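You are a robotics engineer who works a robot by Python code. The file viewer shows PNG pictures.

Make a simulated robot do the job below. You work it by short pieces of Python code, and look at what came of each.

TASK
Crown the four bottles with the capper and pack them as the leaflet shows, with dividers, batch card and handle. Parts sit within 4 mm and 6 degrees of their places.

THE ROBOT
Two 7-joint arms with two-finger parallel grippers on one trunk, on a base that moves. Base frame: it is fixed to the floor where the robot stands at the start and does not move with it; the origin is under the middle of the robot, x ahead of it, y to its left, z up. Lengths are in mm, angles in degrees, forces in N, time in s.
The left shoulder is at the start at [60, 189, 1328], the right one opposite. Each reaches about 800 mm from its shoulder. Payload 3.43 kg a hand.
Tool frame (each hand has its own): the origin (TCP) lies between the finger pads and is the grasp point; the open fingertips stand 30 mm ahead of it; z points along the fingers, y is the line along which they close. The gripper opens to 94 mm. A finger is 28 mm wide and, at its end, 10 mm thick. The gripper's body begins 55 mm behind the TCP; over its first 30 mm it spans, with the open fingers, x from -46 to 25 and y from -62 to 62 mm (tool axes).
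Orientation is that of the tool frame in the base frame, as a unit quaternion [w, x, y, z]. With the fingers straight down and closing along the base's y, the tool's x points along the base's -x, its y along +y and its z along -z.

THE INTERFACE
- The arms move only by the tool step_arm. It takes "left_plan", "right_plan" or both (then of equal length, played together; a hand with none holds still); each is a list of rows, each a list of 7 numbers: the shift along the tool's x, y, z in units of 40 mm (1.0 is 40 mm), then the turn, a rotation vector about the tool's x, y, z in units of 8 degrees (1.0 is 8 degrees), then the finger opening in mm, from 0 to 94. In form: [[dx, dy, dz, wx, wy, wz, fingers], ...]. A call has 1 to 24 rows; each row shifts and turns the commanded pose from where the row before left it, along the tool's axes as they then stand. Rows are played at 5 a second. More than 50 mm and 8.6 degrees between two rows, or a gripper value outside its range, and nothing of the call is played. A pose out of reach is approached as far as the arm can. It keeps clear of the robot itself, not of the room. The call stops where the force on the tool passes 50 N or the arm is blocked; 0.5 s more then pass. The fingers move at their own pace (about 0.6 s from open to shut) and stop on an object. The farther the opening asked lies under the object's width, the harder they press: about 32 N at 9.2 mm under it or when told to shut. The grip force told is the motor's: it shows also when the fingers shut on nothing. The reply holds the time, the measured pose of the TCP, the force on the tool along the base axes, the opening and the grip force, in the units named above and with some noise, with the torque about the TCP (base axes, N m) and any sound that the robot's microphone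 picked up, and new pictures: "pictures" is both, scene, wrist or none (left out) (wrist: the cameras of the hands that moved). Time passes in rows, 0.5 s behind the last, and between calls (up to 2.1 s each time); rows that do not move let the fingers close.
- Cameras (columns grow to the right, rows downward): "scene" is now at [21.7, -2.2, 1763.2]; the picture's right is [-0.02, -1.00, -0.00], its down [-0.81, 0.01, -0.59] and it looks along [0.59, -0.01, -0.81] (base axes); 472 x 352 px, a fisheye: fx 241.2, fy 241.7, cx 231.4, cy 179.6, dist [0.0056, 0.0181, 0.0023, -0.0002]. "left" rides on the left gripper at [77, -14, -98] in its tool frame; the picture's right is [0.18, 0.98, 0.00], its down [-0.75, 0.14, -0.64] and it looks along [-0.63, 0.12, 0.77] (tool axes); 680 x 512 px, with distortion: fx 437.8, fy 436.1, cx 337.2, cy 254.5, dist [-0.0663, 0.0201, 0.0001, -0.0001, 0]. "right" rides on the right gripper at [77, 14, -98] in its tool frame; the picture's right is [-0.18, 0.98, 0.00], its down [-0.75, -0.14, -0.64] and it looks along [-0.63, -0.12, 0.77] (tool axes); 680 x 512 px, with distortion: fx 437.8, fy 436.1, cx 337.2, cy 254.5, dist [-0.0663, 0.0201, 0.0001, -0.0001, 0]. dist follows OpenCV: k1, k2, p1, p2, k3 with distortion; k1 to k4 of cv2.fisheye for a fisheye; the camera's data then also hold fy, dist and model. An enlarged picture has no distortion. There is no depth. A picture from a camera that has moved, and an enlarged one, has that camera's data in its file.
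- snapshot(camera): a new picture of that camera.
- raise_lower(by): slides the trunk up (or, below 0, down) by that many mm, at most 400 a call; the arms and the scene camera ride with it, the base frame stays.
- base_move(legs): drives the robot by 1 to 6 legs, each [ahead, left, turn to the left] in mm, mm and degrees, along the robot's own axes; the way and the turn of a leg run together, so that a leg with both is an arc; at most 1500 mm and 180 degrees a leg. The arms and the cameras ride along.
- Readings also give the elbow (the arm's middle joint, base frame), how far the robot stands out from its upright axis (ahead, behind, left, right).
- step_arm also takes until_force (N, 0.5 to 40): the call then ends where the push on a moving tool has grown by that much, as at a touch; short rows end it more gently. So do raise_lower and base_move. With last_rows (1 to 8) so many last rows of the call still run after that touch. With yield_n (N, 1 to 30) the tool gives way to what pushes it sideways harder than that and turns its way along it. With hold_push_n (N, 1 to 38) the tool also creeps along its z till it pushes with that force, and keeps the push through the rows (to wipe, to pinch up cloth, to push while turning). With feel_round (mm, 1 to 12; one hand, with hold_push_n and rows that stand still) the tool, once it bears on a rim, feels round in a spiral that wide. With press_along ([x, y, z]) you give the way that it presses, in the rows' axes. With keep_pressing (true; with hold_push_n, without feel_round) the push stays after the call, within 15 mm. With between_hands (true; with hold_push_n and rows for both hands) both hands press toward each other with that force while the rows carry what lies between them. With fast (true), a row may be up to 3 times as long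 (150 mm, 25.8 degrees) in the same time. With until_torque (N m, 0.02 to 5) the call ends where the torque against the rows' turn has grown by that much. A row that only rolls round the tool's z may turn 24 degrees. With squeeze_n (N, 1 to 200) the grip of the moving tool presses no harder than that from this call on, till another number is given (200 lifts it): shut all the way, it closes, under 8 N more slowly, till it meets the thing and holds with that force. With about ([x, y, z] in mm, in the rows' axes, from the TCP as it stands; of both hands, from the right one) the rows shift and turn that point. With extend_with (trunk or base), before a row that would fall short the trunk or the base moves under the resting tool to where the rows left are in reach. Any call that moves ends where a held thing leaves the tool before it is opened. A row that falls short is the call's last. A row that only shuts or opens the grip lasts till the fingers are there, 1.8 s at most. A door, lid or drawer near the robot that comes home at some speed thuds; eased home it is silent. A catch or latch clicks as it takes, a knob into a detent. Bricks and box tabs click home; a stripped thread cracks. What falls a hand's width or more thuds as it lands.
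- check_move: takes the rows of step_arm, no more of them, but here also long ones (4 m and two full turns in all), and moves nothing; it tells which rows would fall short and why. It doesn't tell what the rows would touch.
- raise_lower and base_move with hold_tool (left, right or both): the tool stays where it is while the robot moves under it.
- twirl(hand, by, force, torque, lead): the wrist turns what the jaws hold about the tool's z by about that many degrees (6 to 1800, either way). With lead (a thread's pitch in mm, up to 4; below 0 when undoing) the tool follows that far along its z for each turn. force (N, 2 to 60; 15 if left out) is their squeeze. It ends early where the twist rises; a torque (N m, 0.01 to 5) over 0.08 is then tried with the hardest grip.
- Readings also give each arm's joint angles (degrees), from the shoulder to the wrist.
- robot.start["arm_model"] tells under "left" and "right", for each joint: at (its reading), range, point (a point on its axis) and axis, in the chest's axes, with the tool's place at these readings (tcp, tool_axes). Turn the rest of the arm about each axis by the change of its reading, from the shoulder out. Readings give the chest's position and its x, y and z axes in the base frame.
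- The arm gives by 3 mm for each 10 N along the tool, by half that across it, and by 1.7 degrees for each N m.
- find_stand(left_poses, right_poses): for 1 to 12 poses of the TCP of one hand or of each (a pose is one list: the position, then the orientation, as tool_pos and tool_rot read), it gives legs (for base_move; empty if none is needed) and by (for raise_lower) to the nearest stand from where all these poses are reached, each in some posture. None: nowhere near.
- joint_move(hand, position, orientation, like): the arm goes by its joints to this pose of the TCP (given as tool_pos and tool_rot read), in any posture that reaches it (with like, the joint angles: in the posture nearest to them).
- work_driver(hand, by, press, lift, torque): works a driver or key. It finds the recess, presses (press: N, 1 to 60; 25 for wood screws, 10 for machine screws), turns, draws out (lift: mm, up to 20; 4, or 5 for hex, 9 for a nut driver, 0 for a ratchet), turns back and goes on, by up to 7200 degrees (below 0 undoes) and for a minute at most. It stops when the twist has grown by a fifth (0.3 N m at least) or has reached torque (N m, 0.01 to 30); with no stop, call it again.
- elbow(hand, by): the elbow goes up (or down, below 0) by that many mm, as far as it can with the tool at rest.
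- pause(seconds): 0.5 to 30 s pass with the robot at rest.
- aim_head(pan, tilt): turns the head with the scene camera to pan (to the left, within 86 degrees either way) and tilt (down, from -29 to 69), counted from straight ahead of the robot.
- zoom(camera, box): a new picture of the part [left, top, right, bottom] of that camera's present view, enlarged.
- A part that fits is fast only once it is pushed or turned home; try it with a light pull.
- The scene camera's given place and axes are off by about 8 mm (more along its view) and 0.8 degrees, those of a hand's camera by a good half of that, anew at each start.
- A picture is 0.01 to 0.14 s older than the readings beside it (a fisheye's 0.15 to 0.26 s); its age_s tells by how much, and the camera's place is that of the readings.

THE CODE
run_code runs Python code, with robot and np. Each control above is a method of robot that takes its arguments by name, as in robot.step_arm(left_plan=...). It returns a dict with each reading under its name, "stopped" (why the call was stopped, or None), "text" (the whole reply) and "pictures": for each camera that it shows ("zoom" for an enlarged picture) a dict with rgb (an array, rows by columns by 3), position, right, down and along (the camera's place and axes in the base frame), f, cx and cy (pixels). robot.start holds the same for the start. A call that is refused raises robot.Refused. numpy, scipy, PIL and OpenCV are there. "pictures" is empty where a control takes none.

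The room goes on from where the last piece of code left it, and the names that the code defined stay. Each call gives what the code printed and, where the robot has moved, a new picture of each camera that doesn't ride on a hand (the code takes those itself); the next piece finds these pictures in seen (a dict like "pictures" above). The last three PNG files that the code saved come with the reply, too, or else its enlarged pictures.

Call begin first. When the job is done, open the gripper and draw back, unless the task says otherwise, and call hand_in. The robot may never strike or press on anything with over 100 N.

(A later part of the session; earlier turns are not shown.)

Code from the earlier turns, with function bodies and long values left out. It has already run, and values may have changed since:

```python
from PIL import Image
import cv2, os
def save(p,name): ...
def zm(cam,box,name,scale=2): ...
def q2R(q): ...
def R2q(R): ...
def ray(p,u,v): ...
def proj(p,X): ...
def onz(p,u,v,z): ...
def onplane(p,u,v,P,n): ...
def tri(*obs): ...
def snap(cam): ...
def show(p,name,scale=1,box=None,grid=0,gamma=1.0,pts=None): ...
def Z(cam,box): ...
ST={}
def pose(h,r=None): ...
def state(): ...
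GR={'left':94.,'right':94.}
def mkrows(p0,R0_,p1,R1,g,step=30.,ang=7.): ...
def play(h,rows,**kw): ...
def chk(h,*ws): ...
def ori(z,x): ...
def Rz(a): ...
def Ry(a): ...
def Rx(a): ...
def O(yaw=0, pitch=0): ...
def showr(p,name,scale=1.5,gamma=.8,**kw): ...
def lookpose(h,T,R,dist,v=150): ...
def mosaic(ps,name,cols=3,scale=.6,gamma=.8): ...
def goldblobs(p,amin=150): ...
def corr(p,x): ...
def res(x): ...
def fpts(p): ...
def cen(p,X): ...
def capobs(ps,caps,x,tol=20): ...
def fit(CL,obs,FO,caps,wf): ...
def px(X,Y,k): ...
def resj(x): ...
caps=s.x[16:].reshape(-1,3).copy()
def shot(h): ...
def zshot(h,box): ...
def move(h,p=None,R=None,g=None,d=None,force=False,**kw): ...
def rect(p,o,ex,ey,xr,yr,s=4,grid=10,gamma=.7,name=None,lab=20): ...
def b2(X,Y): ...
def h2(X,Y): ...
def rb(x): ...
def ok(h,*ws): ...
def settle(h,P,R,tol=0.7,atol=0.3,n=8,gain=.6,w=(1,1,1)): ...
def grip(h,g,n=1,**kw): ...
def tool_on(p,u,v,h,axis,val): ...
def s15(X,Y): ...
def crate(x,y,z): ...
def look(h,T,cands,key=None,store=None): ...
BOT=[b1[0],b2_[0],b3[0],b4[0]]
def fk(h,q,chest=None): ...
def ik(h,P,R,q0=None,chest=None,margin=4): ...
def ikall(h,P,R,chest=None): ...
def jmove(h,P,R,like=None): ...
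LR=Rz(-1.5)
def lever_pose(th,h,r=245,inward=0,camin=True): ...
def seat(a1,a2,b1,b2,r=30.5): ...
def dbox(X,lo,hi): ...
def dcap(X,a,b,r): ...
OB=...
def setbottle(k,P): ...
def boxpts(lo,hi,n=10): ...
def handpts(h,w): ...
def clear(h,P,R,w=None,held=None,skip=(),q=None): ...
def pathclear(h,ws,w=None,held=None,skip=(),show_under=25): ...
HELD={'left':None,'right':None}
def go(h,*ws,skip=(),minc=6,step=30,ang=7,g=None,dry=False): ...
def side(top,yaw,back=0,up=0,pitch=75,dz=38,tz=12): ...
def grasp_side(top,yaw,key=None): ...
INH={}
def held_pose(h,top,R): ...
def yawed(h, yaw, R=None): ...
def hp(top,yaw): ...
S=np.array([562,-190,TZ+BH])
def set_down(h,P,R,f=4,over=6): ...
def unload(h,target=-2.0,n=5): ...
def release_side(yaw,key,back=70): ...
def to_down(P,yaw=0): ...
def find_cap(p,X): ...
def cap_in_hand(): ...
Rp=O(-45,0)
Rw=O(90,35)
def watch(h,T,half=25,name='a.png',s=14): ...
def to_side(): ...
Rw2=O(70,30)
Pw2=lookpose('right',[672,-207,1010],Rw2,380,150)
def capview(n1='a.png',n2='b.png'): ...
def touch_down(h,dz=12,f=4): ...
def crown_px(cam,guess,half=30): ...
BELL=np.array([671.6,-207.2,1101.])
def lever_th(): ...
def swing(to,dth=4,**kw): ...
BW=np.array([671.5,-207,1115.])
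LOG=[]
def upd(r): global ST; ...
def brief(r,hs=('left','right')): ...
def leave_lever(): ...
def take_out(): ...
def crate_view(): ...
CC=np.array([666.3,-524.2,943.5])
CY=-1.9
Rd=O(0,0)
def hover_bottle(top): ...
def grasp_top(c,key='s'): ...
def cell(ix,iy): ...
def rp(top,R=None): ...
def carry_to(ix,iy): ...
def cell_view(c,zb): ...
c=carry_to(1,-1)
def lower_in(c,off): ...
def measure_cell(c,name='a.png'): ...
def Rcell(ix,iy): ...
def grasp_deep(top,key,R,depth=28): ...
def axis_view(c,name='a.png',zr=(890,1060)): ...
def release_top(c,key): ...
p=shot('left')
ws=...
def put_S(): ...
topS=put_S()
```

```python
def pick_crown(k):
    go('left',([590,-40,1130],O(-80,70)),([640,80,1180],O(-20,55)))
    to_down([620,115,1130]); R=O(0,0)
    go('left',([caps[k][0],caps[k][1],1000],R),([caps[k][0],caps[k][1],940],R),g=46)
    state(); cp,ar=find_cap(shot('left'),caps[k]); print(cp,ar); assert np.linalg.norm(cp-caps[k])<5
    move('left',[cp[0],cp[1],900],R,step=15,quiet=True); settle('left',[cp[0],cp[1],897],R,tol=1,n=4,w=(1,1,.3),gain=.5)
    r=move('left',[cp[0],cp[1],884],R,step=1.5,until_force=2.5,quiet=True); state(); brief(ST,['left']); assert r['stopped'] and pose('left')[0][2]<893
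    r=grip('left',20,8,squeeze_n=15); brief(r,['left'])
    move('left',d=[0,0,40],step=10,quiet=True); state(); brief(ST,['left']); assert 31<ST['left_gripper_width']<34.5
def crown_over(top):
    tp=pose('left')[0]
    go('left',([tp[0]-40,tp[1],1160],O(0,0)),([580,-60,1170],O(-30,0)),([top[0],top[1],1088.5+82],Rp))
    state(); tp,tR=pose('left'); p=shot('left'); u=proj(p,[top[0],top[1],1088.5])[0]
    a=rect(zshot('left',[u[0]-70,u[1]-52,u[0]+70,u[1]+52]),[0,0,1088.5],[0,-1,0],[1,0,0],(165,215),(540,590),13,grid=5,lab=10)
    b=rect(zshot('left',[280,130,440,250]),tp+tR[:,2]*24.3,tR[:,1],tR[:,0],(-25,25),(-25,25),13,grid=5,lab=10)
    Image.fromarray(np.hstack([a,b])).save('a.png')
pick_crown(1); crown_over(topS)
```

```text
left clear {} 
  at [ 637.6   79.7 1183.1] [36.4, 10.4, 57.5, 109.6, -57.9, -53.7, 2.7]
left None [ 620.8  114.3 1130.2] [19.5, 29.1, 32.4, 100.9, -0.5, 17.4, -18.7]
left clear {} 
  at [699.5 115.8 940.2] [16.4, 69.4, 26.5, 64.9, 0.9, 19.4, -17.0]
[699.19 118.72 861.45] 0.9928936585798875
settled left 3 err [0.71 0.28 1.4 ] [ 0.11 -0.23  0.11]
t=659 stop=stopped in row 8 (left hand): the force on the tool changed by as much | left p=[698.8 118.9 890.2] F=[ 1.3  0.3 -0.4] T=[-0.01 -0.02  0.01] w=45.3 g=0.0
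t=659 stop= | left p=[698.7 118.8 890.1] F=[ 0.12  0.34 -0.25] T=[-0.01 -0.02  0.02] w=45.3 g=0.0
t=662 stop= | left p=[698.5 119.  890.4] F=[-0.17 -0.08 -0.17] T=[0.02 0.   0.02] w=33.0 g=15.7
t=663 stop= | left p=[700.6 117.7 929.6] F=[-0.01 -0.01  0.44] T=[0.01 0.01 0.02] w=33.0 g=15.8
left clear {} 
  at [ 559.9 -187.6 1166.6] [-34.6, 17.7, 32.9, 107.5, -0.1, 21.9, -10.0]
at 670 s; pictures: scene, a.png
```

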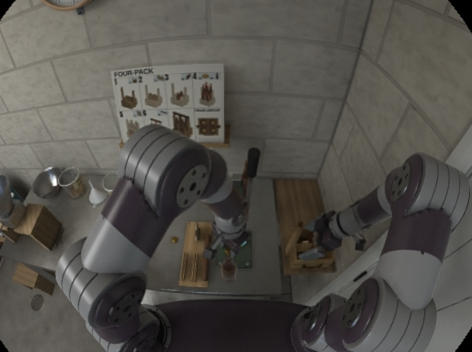

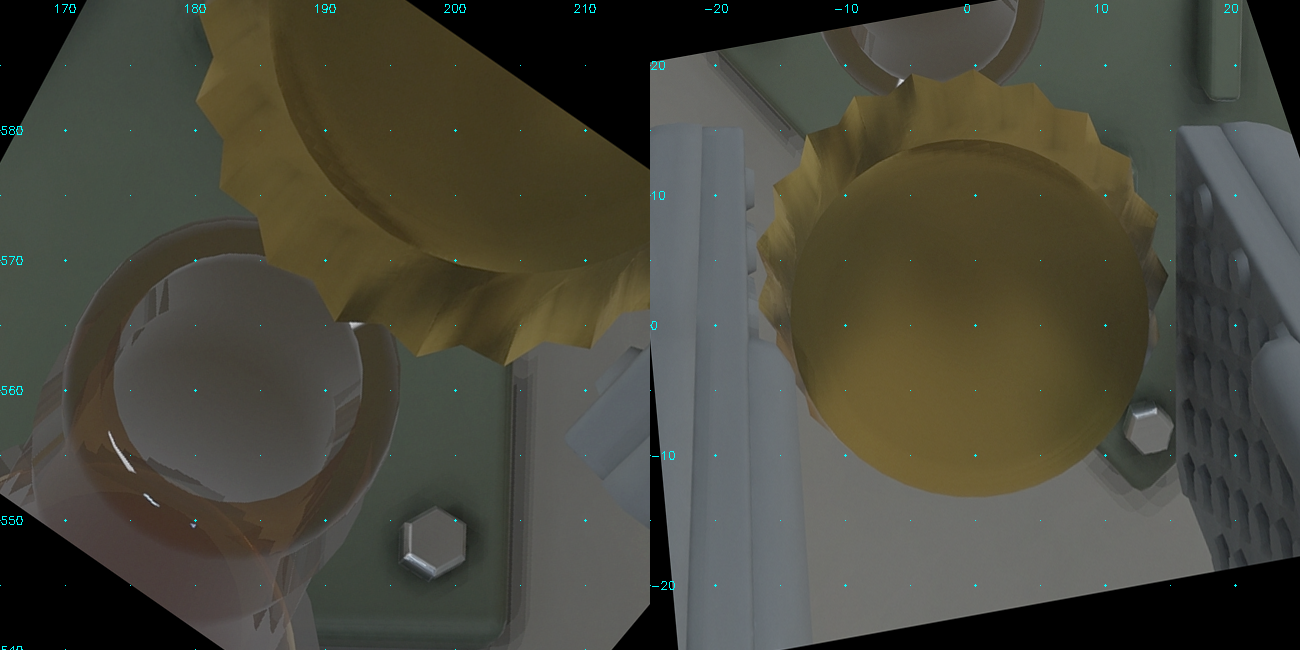

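```python
def place_crown(top,cih):
    Pw=lookpose('right',top,Rw,280,200); go('right',(Pw,Rw))
    Pc=top+[0,0,4]-Rp@np.array([cih[0]-.2,cih[1],31.])
    move('left',Pc,Rp,step=10,quiet=True); settle('left',Pc,Rp,tol=.7,n=8,w=(1,1,.3),gain=.5); state()
    a=watch('right',top,name=None,s=10)
    r=move('left',Pc+[0,0,-14],Rp,step=1.5,until_force=3,quiet=True); state(); d=pose('left')[0]-Pc; print(d,ST['left_mean force'])
    b=watch('right',top,name=None,s=10); p=zshot('left',[250,60,470,270])
    Image.fromarray(np.hstack([a,b,cv2.resize((255*(p['rgb']/255.)**.7).astype(np.uint8),(663,500))])).save('a.png'); return d
topS=np.array([561.0,-183.3,1088.5]); setbottle('s',topS)
d=place_crown(topS,(0.5,-0.4))
```

```text
right clear {} 
  at [ 547.2 -319.  1158. ] [12.4, -1.6, 67.3, 98.2, 58.1, 41.2, -155.5]
settled left 7 err [ 0.91 -0.47  1.7 ] [-0.42  0.18 -0.43]
t=681 stop=stopped in row 8 (left hand): the force on the tool changed by as much | left p=[ 561.8 -182.3 1116. ] F=[ 0.7 -0.5 -0.6] T=[-0.05 -0.01  0.02] w=32.8 g=15.1
[ 0.31  0.83 -7.5 ] [0.15, -0.41, 0.06]
at 681 s; pictures: scene, a.png
```

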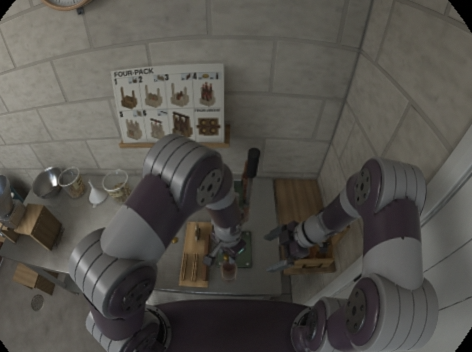

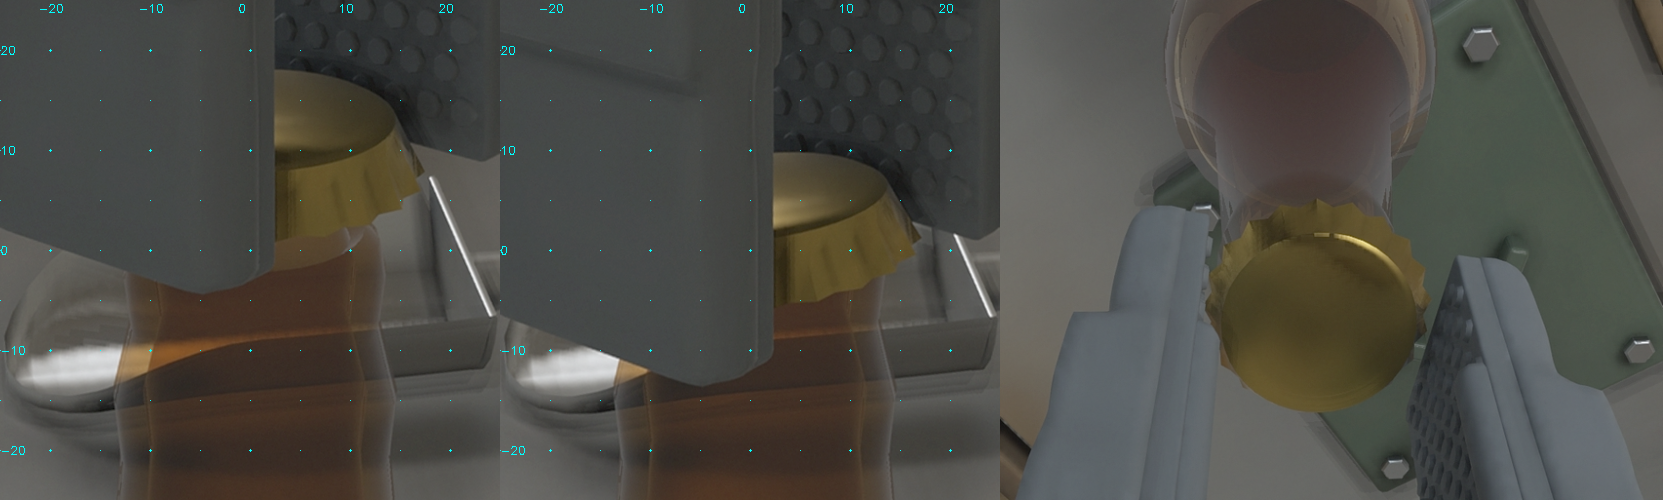

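```python
move('left',d=[-1.0,-1.3,0.5],quiet=True)
touch_down('left',dz=6,f=2.5)
a=watch('right',topS,name=None,s=10)
def release_crown(top):
    grip('left',44,4); grip('left',60,2,squeeze_n=200)
    move('left',d=[0,0,60],step=15,quiet=True); state()
    p=shot('left'); u=proj(p,top)[0]; z=zshot('left',[u[0]-80,u[1]-70,u[0]+80,u[1]+50])
    return np.hstack([watch('right',top,name=None,s=10),cv2.resize((255*(z['rgb']/255.)**.7).astype(np.uint8),(663,500))])
b=release_crown(topS); Image.fromarray(np.hstack([a,b])).save('a.png')
```

```text
t=683 stop=stopped in row 4 (left hand): the force on the tool changed by as much | left p=[ 561.8 -184.4 1113.4] F=[ 0.3 -0.1 -0.7] T=[-0.02 -0.01 -0.02] w=32.6 g=13.8
touch True [ 561.7 -184.5 1113.5] [-0.06, 0.07, -0.21]
at 687 s; pictures: scene, a.png
```

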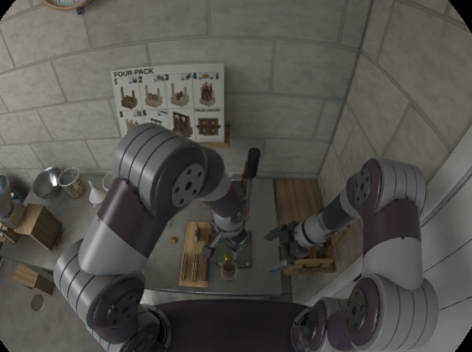

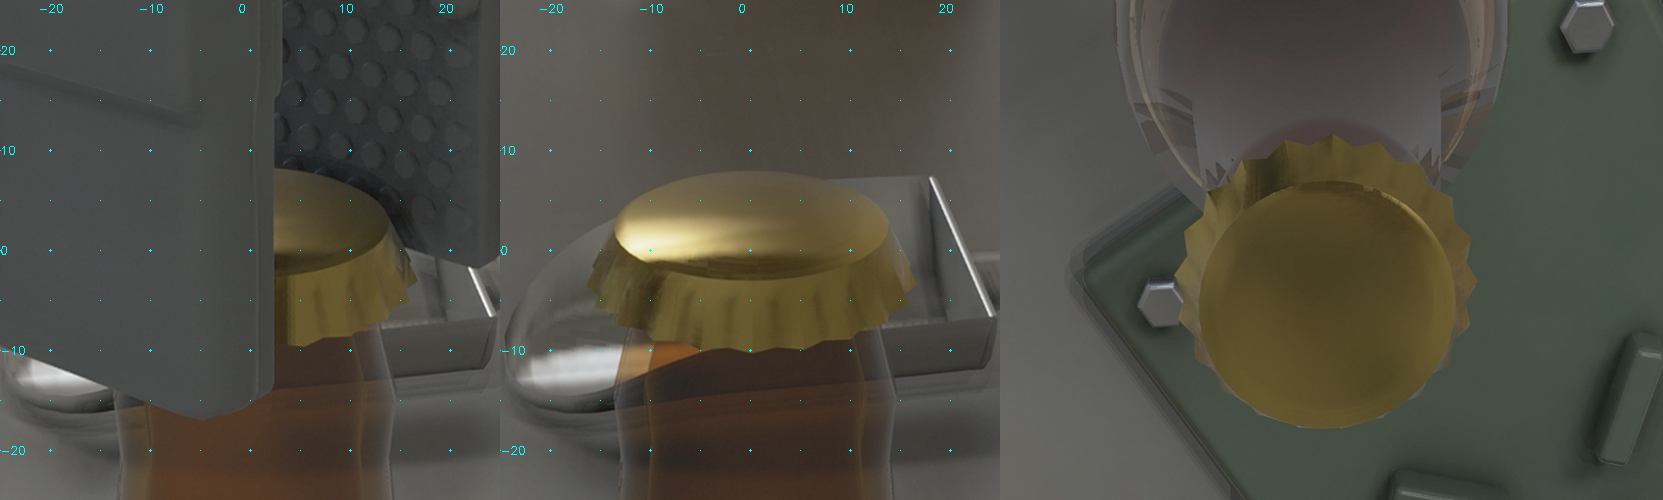

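```python
def to_plate(top):
    go('left',([590,-40,1190],O(-20,0)),([620,110,1170],O(15,5))); to_side()
    go('left',([620,0,1130],O(-60,75)),side(top,-88,80),g=60)
    go('right',(Pw2,Rw2))
    grasp_side(top,-88,'s')
    move('left',d=[0,0,19],step=5,quiet=True)
    go('left',hp([600,-203,1107.5],-88),hp(BELL+[-15,0,5],-88),step=8,skip=('plate','table'),minc=0)
    touch_down('left',dz=11); grip('left',38,5); grip('left',48,2); state(); HELD['left']=None
    g=BELL+[-15,0,-3]; o1=crown_px('right',g); o2=crown_px('scene',g); X=tri(o1,o2); print(X, pose('left')[0]+pose('left')[1]@INH['left'][0]); capview(); return X[0]
X=to_plate(topS)
```

```text
left clear {} 
  at [ 621.4  107.9 1172.1] [18.7, 16.9, 33.4, 106.7, 0.4, 17.7, -4.0]
left None [ 701.   101.2 1200.1] [17.1, 22.1, 48.3, 113.7, -6.6, -69.0, -0.7]
left clear {} 
  at [ 556.4  -92.2 1054.1] [22.9, 61.2, 46.4, 79.6, -108.9, -72.4, -7.1]
right clear {} 
  at [ 589.4 -387.2 1176.7] [21.8, -1.8, 62.7, 96.9, 55.6, 37.7, -141.5]
left clear {} 
  at [ 561.5 -173.4 1053.6] [5.9, 60.3, 48.9, 80.6, -91.2, -74.3, -10.0]
settled left 3 err [0.6  0.72 0.49] [ 0.06 -0.04  0.08]
t=704 stop= | left p=[ 561.1 -170.5 1053. ] F=[-0.33 -0.12 -0.04] T=[ 0.01 -0.03 -0.01] w=31.7 g=31.8
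top in tool [-37.6   -0.5    3.17]
left clear {'bell': 18} 
  at [ 658.2 -195.4 1069.7] [0.9, 64.5, 37.6, 70.5, -91.0, -75.0, 7.9]
t=710 stop=stopped in row 5 (left hand): the force on the tool changed by as much | left p=[ 657.2 -193.2 1065.6] F=[ 1.2 -0.3 -5.3] T=[ 0.04 -0.04 -0.03] w=31.7 g=32.2
touch True [ 658.  -194.2 1065.6] [0.23, -0.08, -5.07]
right area 0.92
scene area 1.04
(array([ 656.94, -206.22, 1096.97]), [0.8, 0.8]) [ 658.41 -206.64 1101.29]
at 714 s; pictures: scene, a.png
```

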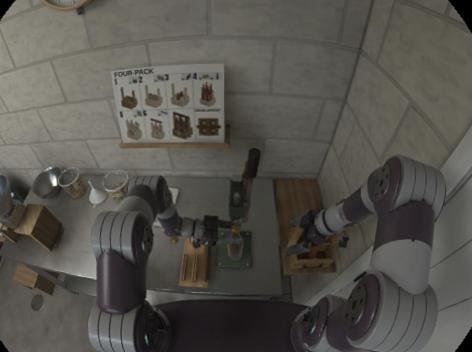

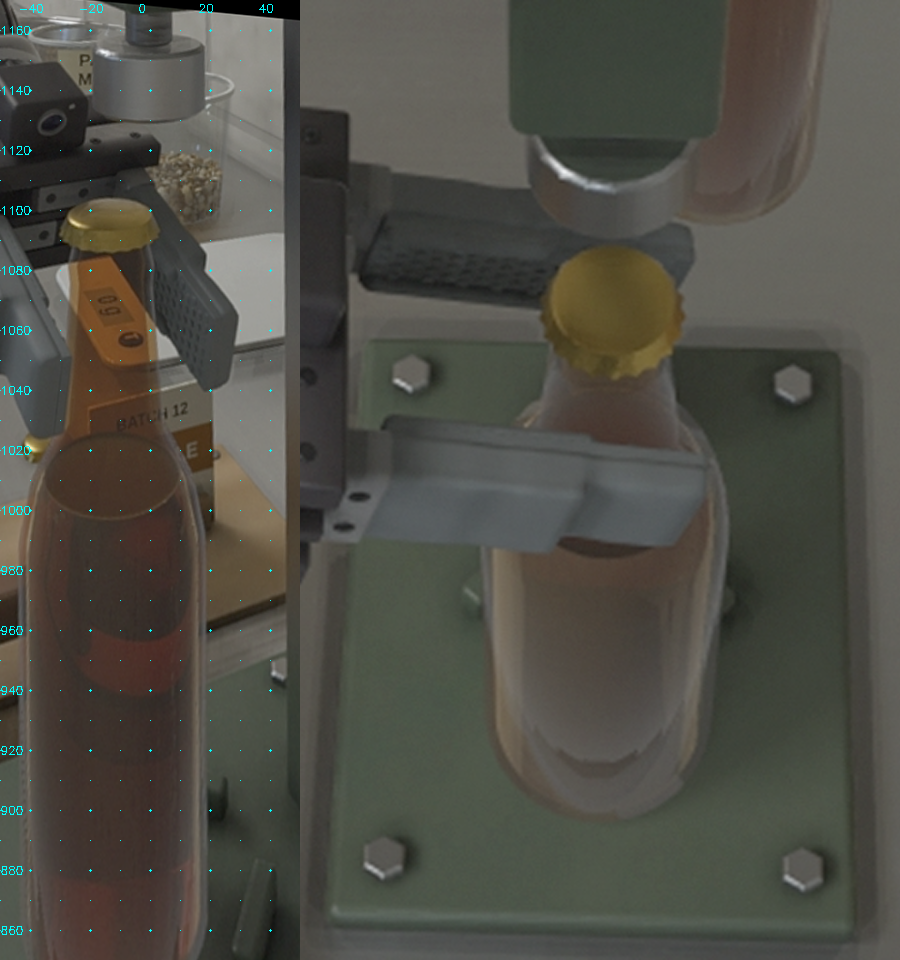

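```python
def into_V(X):
    grasp_side(np.array([X[0],X[1]-.5,1101.]),-88,'s'); zg=pose('left')[0][2]
    P,R=hp(BELL+[-5,0,2],-88); move('left',d=[0,0,2.5],step=1,quiet=True); move('left',P,R,step=2,quiet=True)
    settle('left',P,R,tol=1.0,n=8,gain=.5,atol=.5)
    P,R=hp(BELL+[-0.5,0,1.5],-88); r=move('left',P,R,step=1,until_force=2.5,quiet=True); state(); print(pose('left')[0]-P); brief(ST,['left'])
    touch_down('left',dz=7); dz=pose('left')[0][2]-zg; print('z vs grasp',dz)
    if dz>2.8: capview(); raise RuntimeError('high')
    grip('left',38,5); state(); capview('b.png')
    top=release_side(-88,'s',back=80); state(); capview()
    watch('left',np.array([671.5,-207,1115.]),half=35,s=8,name='b.png')
def release_side(yaw,key,back=70):
    tp,tR=pose('left'); top=tp+tR@INH['left'][0]
    grip('left',58,3); HELD['left']=None
    hz=np.array([np.cos(np.radians(yaw)),np.sin(np.radians(yaw)),0])
    move('left',tp-hz*back,tR,step=20,quiet=True); setbottle(key,top); return top
into_V(X)
```

```text
left clear {} 
  at [ 655.8 -196.1 1066.9] [0.7, 65.1, 37.8, 70.2, -90.6, -74.9, 6.9]
settled left 1 err [ 0.17 -0.36 -0.51] [0.11 0.01 0.14]
t=717 stop= | left p=[ 657.7 -195.5 1064.7] F=[-0.4   0.25  0.07] T=[-0.01 -0.02  0.01] w=31.7 g=32.3
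top in tool [-37.96  -1.23   1.22]
settled left 2 err [0.   0.78 0.5 ] [-0.18  0.11 -0.2 ]
[-0.3  -0.82 -0.5 ]
t=723 stop= | left p=[ 671.6 -196.8 1065.7] F=[-0.01  0.13 -5.11] T=[ 0.05  0.02 -0.01] w=31.7 g=32.7
t=724 stop=stopped in row 3 (left hand): the force on the tool changed by as much | left p=[ 672.  -195.7 1064.1] F=[-0.4  0.4 -4.8] T=[ 0.09  0.03 -0.03] w=31.7 g=31.8
touch True [ 672.1 -195.3 1064.1] [-0.13, 0.05, -4.98]
z vs grasp -0.6000000000001364
at 729 s; pictures: scene, a.png, b.png
```

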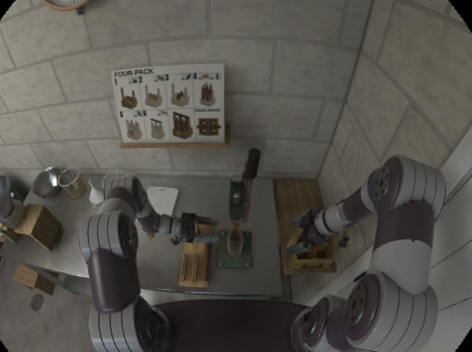

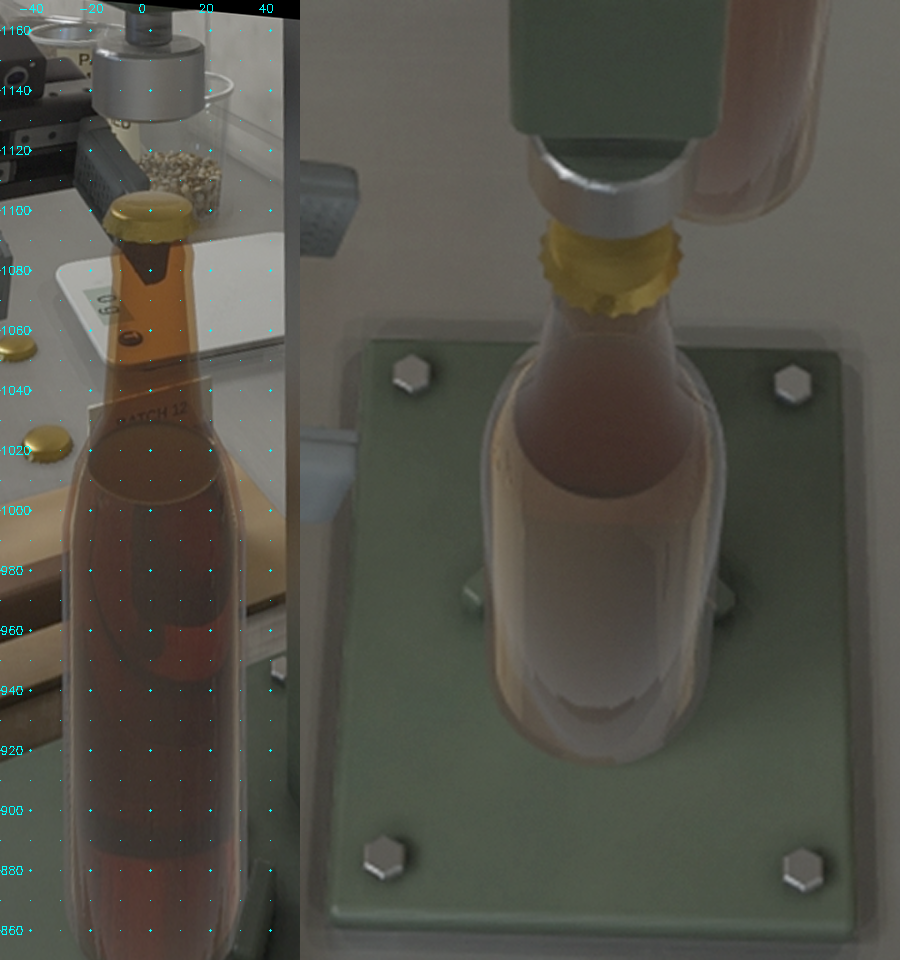

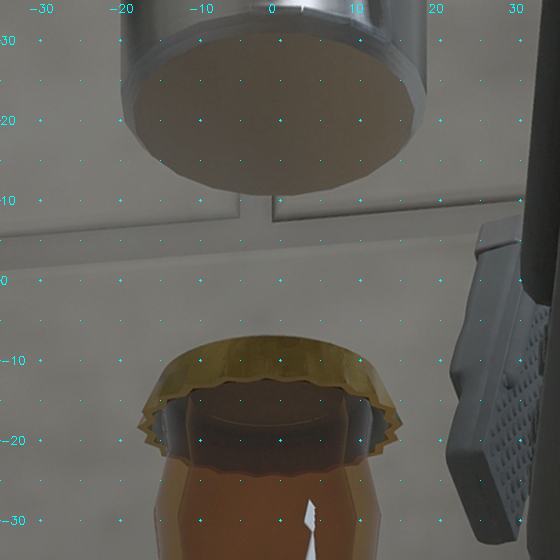

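```python
def swing(to,dth=4,**kw):
    t0=lever_th(); n=max(1,int(np.ceil(abs(to-t0)/dth))); p0,R0_=pose('left'); rows=[]
    for t in np.linspace(t0,to,n+1)[1:]:
        P,R=lever_pose(t,'left',r=RL); rows+=mkrows(p0,R0_,P,R,GR['left'],45,8.4); p0,R0_=P,R
    r=play('left',rows,**kw); state(); t=np.radians(lever_th()); F=LR.T@np.array(ST['left_mean force'])
    print('th %.1f  Ft %.1f Fr %.1f Fy %.1f w %.1f g %.1f'%(lever_th(),-F@[-np.cos(t),0,-np.sin(t)],F@[-np.sin(t),0,np.cos(t)],F[1],ST['left_gripper_width'],ST['left_grasp_force']),(r['stopped'] or '')[:90]); return r
RL=255
P0,R0l=lever_pose(12,'left',r=RL); pre=(P0+[0,90,0],R0l)
def crimp():
    setbottle('s',BELL)
    go('left',([620,-80,1200],O(-88,80)),pre,g=60); go('left',(P0,R0l),skip=('lever',),step=20); grip('left',38,3,squeeze_n=20)
    swing(45,until_force=10); swing(86,until_force=10); swing(100,dth=1,until_force=8)
    n=len(LOG)
    for i in range(10):
        F=np.linalg.norm(ST['left_mean force'])
        r=swing(lever_th()+(1.0 if F<22 else 0.5),dth=.5 if F<22 else .25)
        if len(LOG)>n or r['stopped'] or np.linalg.norm(ST['left_mean force'])>42: break
    watch('right',BW-[0,0,10],half=25,s=10,name='a.png'); return len(LOG)>n
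print(crimp())
```

```text
left clear {} 
  at [ 640.1 -153.  1439. ] [8.9, 12.7, 28.8, 101.2, -98.1, -96.5, 24.7]
left clear {} 
  at [ 640.7 -240.2 1440. ] [-5.1, 12.1, 28.9, 101.7, -86.7, -87.8, 25.1]
th 45.1  Ft 1.5 Fr 0.7 Fy -0.2 w 38.8 g 1.0 
>> left hand out of reach, approached as far as the arm can: row 11 (row 11: the arm would meet the robot's body; short by 6.0 mm and 1.0 degrees)
th 84.6  Ft 2.5 Fr -0.9 Fy -0.3 w 38.9 g 1.5 
th 92.6  Ft 7.2 Fr -2.1 Fy 1.1 w 39.4 g 3.4 stopped in row 11 (left hand): the force on the tool changed by as much as was asked; the 
th 93.4  Ft 13.7 Fr -1.5 Fy -1.2 w 40.3 g 6.7 
th 93.9  Ft 19.1 Fr -5.5 Fy -2.9 w 41.2 g 10.0 
th 94.7  Ft 25.8 Fr -6.2 Fy -7.1 w 42.5 g 13.2 
th 94.9  Ft 29.3 Fr -6.7 Fy -5.3 w 42.7 g 14.4 
>> heard: snap
th 93.4  Ft 16.8 Fr -1.1 Fy -2.6 w 51.1 g 9.7 stopped in row 2 (left hand): the force on the tool passed its limit at 67 N (the readings
True
at 761 s; hardest force stop 67 N; pictures: scene, a.png
```

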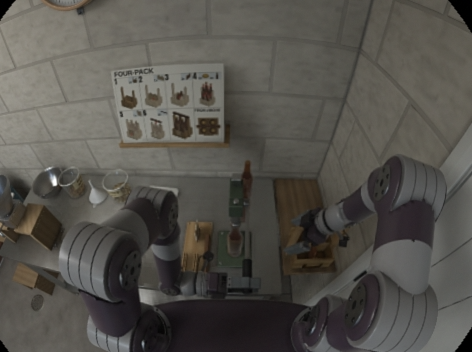

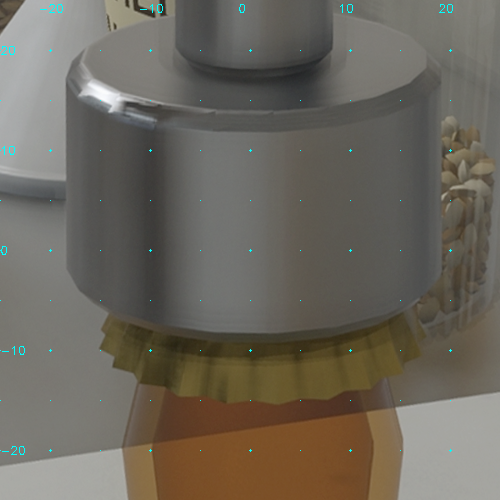

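```python
RL=246; P0,R0l=lever_pose(12,'left',r=RL); pre=(P0+[0,90,0],R0l)
def uncrimp():
    swing(84,dth=2); swing(12,dth=4); grip('left',60,3,squeeze_n=200)
    go('left',pre,skip=('lever',),step=20)
    go('left',([620,-80,1200],O(-88,80)),side(BELL,-88,80),g=58)
    top=take_out()
    go('left',([570,-20,1130],O(-88,65)),([560,80,1200],O(-85,45)))
    return top
topS=uncrimp()
go('right',([560,-420,1200],O(20,10)))
cb=hover_bottle(topS)
```

```text
th 84.8  Ft 2.9 Fr 0.4 Fy 0.5 w 38.6 g 1.5 
th 11.6  Ft -0.4 Fr -0.0 Fy 0.4 w 38.1 g 0.3 
left clear {} 
  at [ 642.6 -152.5 1428.7] [8.9, 15.8, 25.9, 103.4, -98.2, -95.7, 22.4]
left clear {} 
  at [ 668.9 -116.7 1067. ] [12.7, 67.8, 32.7, 69.2, -103.1, -76.8, 10.2]
left clear {'column': 10} 
  at [ 671.1 -195.2 1068. ] [0.9, 66.5, 34.1, 70.4, -91.1, -74.7, 9.1]
settled left 1 err [ 0.3   0.62 -0.61] [-0.28 -0.   -0.26]
t=779 stop= | left p=[ 671.3 -195.1 1066.2] F=[-0.31 -0.44 -0.17] T=[-0.03 -0.02  0.  ] w=31.7 g=32.0
top in tool [-36.75  -0.11   2.69]
left clear {'bell': 18} 
  at [ 562.1 -178.  1059.9] [4.6, 59.6, 47.2, 83.9, -89.4, -74.7, -10.9]
t=785 stop=stopped in row 5 (left hand): the force on the tool changed by as much | left p=[ 562.5 -179.7 1053.8] F=[ 0.5 -0.6 -4.9] T=[0.08 0.04 0.02] w=31.7 g=32.0
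touch True [ 562.2 -179.6 1053.9] [-0.32, -0.4, -5.62]
top [ 562.65 -191.44 1088.59]
left clear {} 
  at [ 559.    78.9 1201. ] [41.5, 24.2, 31.8, 104.2, -138.2, -58.6, 18.9]
right clear {} 
  at [ 559.5 -419.1 1198.4] [12.7, 7.1, 26.9, 130.8, 40.6, 8.6, -72.9]
right clear {'lever': 25} 
  at [ 561.6 -190.8 1180.7] [-35.0, 33.9, -1.3, 127.1, -0.5, 20.5, 35.4]
right area 1.07
right clear {} 
  at [ 564.9 -189.  1140.3] [-34.8, 39.9, 1.5, 124.4, 0.6, 14.3, 34.1]
right area 1.1
[ 564.57 -188.72 1086.5 ] [ 563.59 -187.32 1086.5 ] (array([ 570.65, -189.45, 1072.57]), [0.5, 0.5])
at 801 s; pictures: scene, a.png
```

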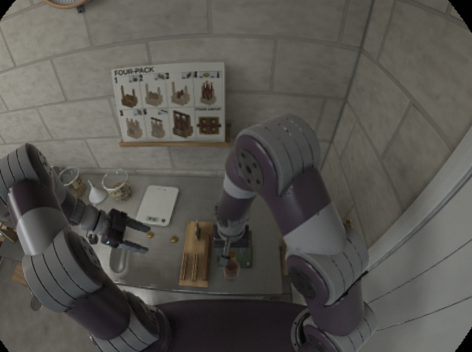

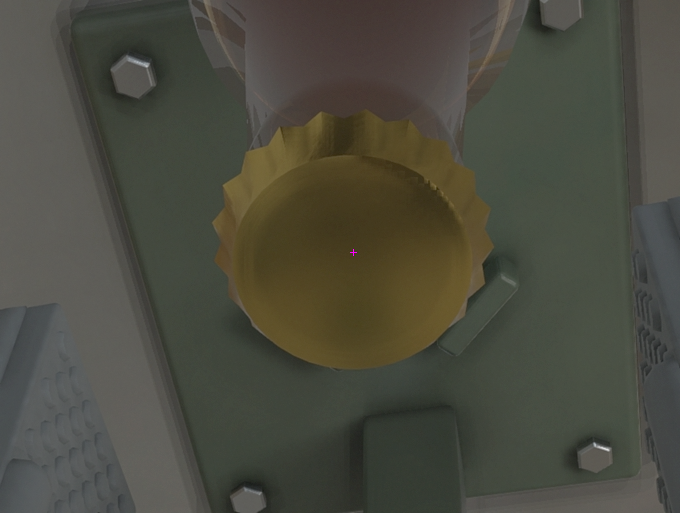

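```python
def pull_test(c):
    P=np.array([c[0],c[1]-.5,1086.5+15]); go('right',(P,Rd),skip=('bns','bbs'),step=15); settle('right',P,Rd,tol=1,n=4,w=(1,1,.3),gain=.5,atol=.5)
    grip('right',40,3); grip('right',0,4); move('right',d=[0,0,6],step=2,quiet=True); state(); print('PULL TEST'); brief(ST,['right']); okk=ST['right_mean force'][2]<-4
    touch_down('right',dz=10); grip('right',38,4); grip('right',46,2); return okk
def grasp_deep(top,key,R,depth=30,pre=True):
    P=np.array([top[0],top[1],top[2]-depth])
    if pre:
        go('right',(P+[0,0,85],R),g=46,skip=('bn'+key,'bb'+key)); grip('right',46,2); settle('right',P+[0,0,80],R,tol=1.2,n=3,w=(1,1,.1),gain=.5,atol=.5)
    print(pathclear('right',[(P,R)],skip=('bn'+key,'bb'+key)))
    r=move('right',P,R,step=5,until_force=4,quiet=True)
    if r['stopped']: raise RuntimeError('touched')
    settle('right',P,R,tol=.9,n=5,w=(1,1,.5),gain=.5,atol=.4)
    grip('right',40,3); r=grip('right',0,4); brief(r,['right'])
    tp,tR=pose('right'); T=tR.T@(np.array(top)-tp); up=tR.T@np.array([0,0,1.]); T[1]=0; INH['right']=(T,up); print(T)
    HELD['right']=(np.array([T-up*s for s in (8,40,70,110,140,170,198)]),np.array([16,16,18,31,31,31,31.])); setbottle(key,None)
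def carry_to(ix,iy):
    c=cell(ix,iy); tp=pose('right')[0]; R=Rcell(ix,iy)
    ws=[rp([tp[0],tp[1],1207],Rd),rp([560,-400,1207],Rd),rp([570,-500 if iy>0 else -522,1207],R)]
    if ix>0: ws+=[rp([c[0]-40,-495,1207],R)]
    ws+=[rp(c+[0,0,1207],R)]
    go('right',*ws,step=15,minc=4)
    P,R=rp(c+[0,0,1200],R); settle('right',P,R,tol=.9,n=5,w=(1,.7,.2),gain=.5,atol=.3); state(); brief(ST,['right'])
    return c
def side_view(c,name='b.png',zr=(920,1150)):
    p=shot('left'); u=proj(p,c+[0,0,1010])[0]; z=zshot('left',[u[0]-110,max(0,u[1]-90),u[0]+110,u[1]+110])
    rect(z,[0,c[1],0],[-1,0,0],[0,0,1],(-780,-560),zr,4,name=name,gamma=.6)
assert pull_test(cb)
state(); o=crown_px('right',np.array([cb[0],cb[1],1086.5])); print(cb,None if o is None else onz(*o,1086.5))
grasp_deep([cb[0],cb[1]-.7,1088.5],'s',Rd,pre=False)
move('right',d=[0,0,12],step=3,quiet=True)
c=carry_to(1,1); axis_view(c,zr=(960,1130)); side_view(c)
```

```text
right clear {} 
  at [ 563.5 -186.9 1100. ] [-35.1, 45.8, 4.1, 121.3, 0.9, 8.8, 33.9]
settled right 2 err [ 0.51  0.72 -0.1 ] [-0.11 -0.11 -0.11]
PULL TEST
t=807 stop= | right p=[ 563.8 -187.9 1106.3] F=[-0.02 -0.02 -5.5 ] T=[0.   0.   0.03] w=32.6 g=31.8
t=809 stop=stopped in row 7 (right hand): the force on the tool changed by as muc | right p=[ 565.9 -187.8 1101.5] F=[-0.1 -0.3 -1.2] T=[-0.15  0.01  0.06] w=32.2 g=32.2
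touch True [ 565.9 -187.7 1101.5] [0.43, -0.43, -0.63]
right area 0.99
[ 563.59 -187.32 1086.5 ] [ 568.16 -186.26 1086.5 ]
{}
settled right 2 err [ 0.21 -0.78  0.  ] [0.   0.11 0.11]
t=818 stop= | right p=[ 564.1 -188.9 1059. ] F=[-0.03 -0.45  0.65] T=[-0.04  0.03  0.03] w=32.7 g=31.9
[  0.62   0.   -29.5 ]
right clear {'crate': 13, 'postL': 14, 'bbc0': 14} 
  at [ 703.5 -485.8 1176.8] [14.4, 43.6, -0.4, 102.3, -0.2, 34.4, -3.6]
settled right 2 err [ 0.09 -0.06 -0.2 ] [-0.1   0.13 -0.01]
t=832 stop= | right p=[ 703.5 -487.1 1169.5] F=[-0.2   0.11 -5.1 ] T=[ 0.02 -0.03 -0.03] w=32.4 g=32.0
at 832 s; pictures: scene, a.png, b.png
```

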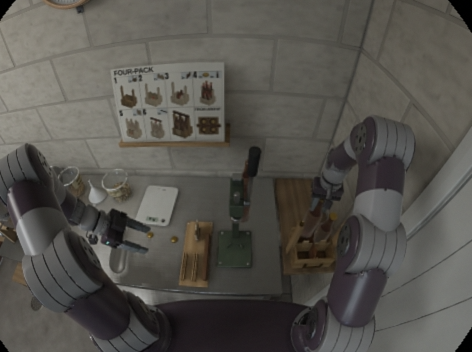

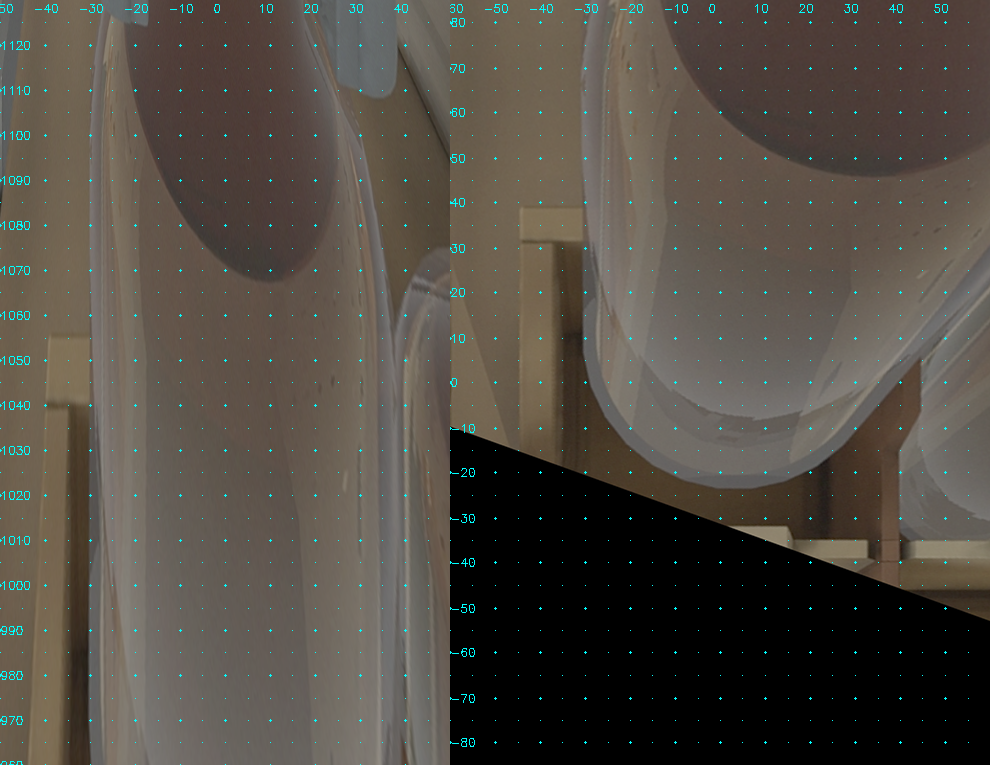

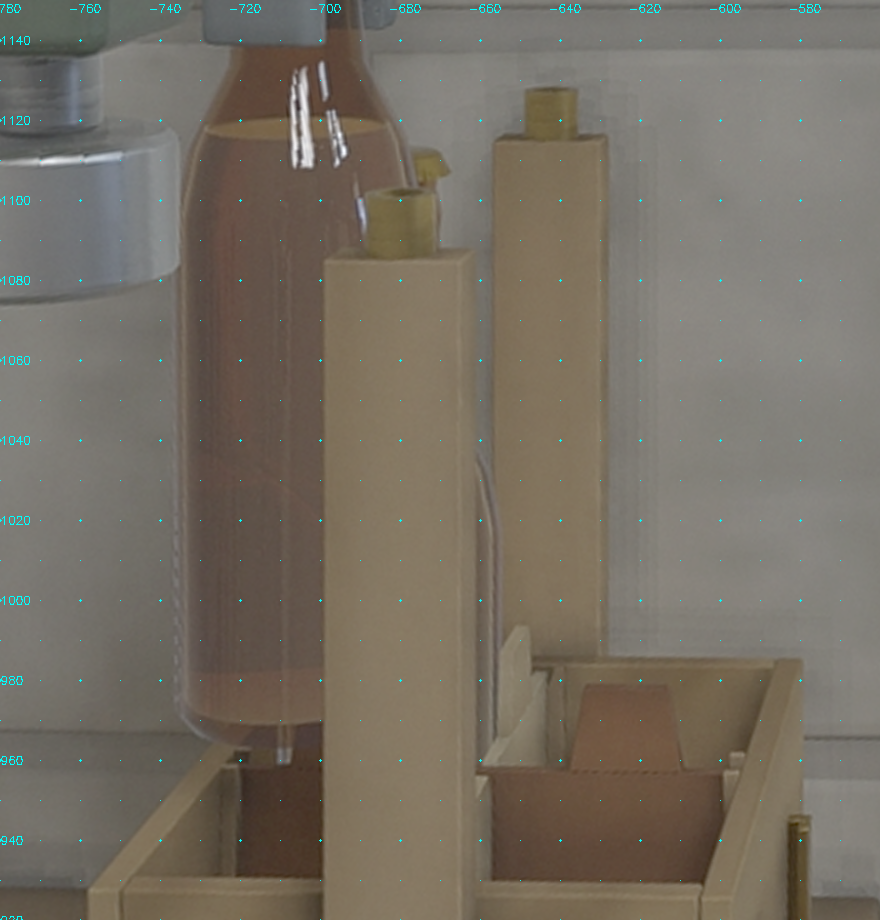

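```python
Rk1=Rcell(1,1); off=np.array([-3.8,3.0,0])
P,R=rp(c+off+[0,0,1198],Rk1); move('right',P,R,step=2,quiet=True); settle('right',P,R,tol=.8,n=5,w=(1,.8,.2),gain=.5,atol=.3)
def base_view(c,zb,name='a.png'):
    state(); p=zshot('right',[210,0,480,260]); ey=Rz(CY)[:,1]; ex_=Rz(CY)[:,0]
    a=rect(p,c+[0,0,zb+7],-ey,ex_,(-50,50),(-50,50),7,gamma=.6,grid=5,lab=10); cv2.circle(a,(350,350),int(30.5*7),(255,0,255),1)
    b=rect(p,c+[0,0,CC[2]],-ey,ex_,(-50,50),(-50,50),7,gamma=.6,grid=5,lab=10)
    Image.fromarray(np.hstack([a,b])).save(name)
base_view(c,969); side_view(c)
```

```text
settled right 4 err [0.69 0.54 0.8 ] [ 0.24  0.09 -0.01]
at 837 s; pictures: scene, a.png, b.png
```

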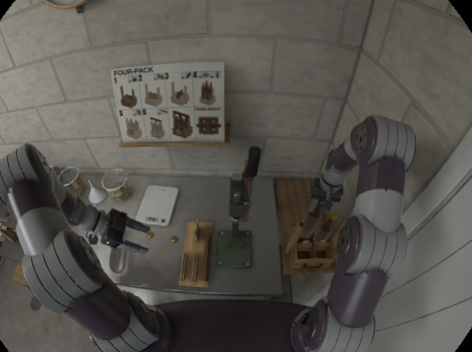

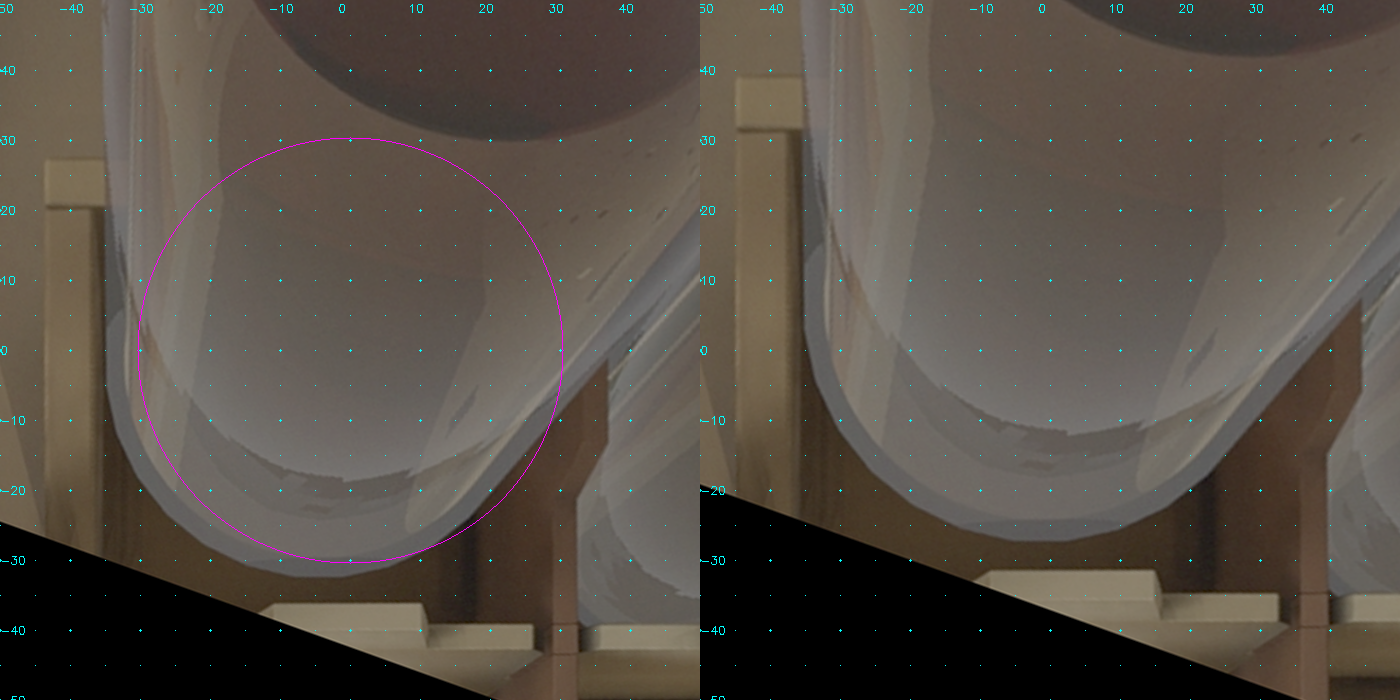

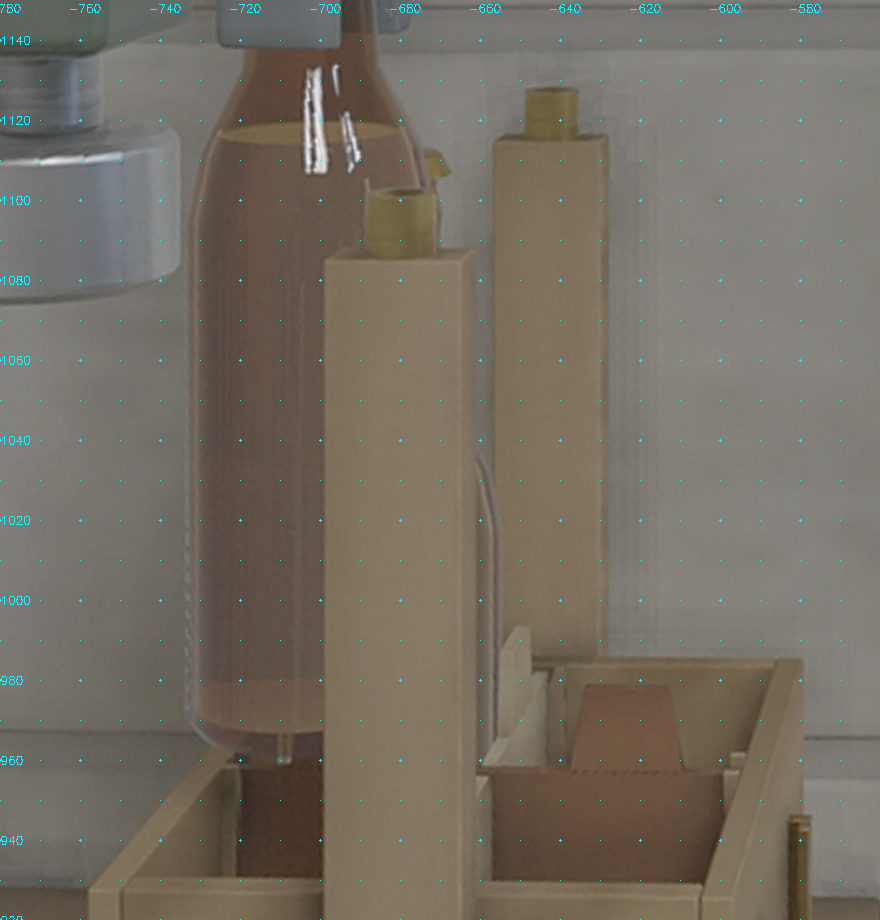

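```python
off=np.array([-3.3,-0.3,0])
P,R=rp(c+off+[0,0,1198],Rk1); move('right',P,R,step=2,quiet=True); settle('right',P,R,tol=.8,n=5,w=(1,.8,.2),gain=.5,atol=.3)
base_view(c,969,'b.png')
def lower_in(c,off,R):
    for z,st in ((1160,4),(1104,5)):
        P,R=rp(c+off+[0,0,z],R); r=move('right',P,R,step=st,until_force=3,quiet=True)
        if r['stopped']: break
    state(); brief(ST,['right']); tp,tR=pose('right'); top=tp+tR@INH['right'][0]; print('top',top,top-c-off); return top
top=lower_in(c,off,Rk1)
def body_view(c,name='a.png'):
    # plane through the cell's axis, square to the camera's bearing; plus the rim plane
    state(); p=zshot('right',[210,0,480,260]); ey=Rz(CY)[:,1]; ex_=Rz(CY)[:,0]
    f=c-p['position']; f[2]=0; f/=np.linalg.norm(f); print('bearing',np.degrees(np.arctan2(f[1],f[0]))-CY)
    a=rect(p,c,[f[1],-f[0],0],[0,0,1],(-50,50),(880,1020),5,gamma=.6,grid=5,lab=10)
    b=rect(p,c+[0,0,CC[2]],-ey,ex_,(-50,50),(-50,50),7,gamma=.6,grid=5,lab=10)
    Image.fromarray(np.hstack([a,b])).save(name)
body_view(c)
```

```text
settled right 0 err [-0.41 -0.36 -0.4 ] [-0.22  0.14 -0.01]
t=844 stop= | right p=[ 699.9 -487.  1073.9] F=[ 0.08  0.51 -5.28] T=[ 0.01 -0.03 -0.01] w=32.3 g=31.7
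top [ 699.21 -487.05 1103.4 ] [   0.11    0.27 1103.4 ]
bearing -20.663411015681056
at 845 s; pictures: scene, b.png, a.png
```

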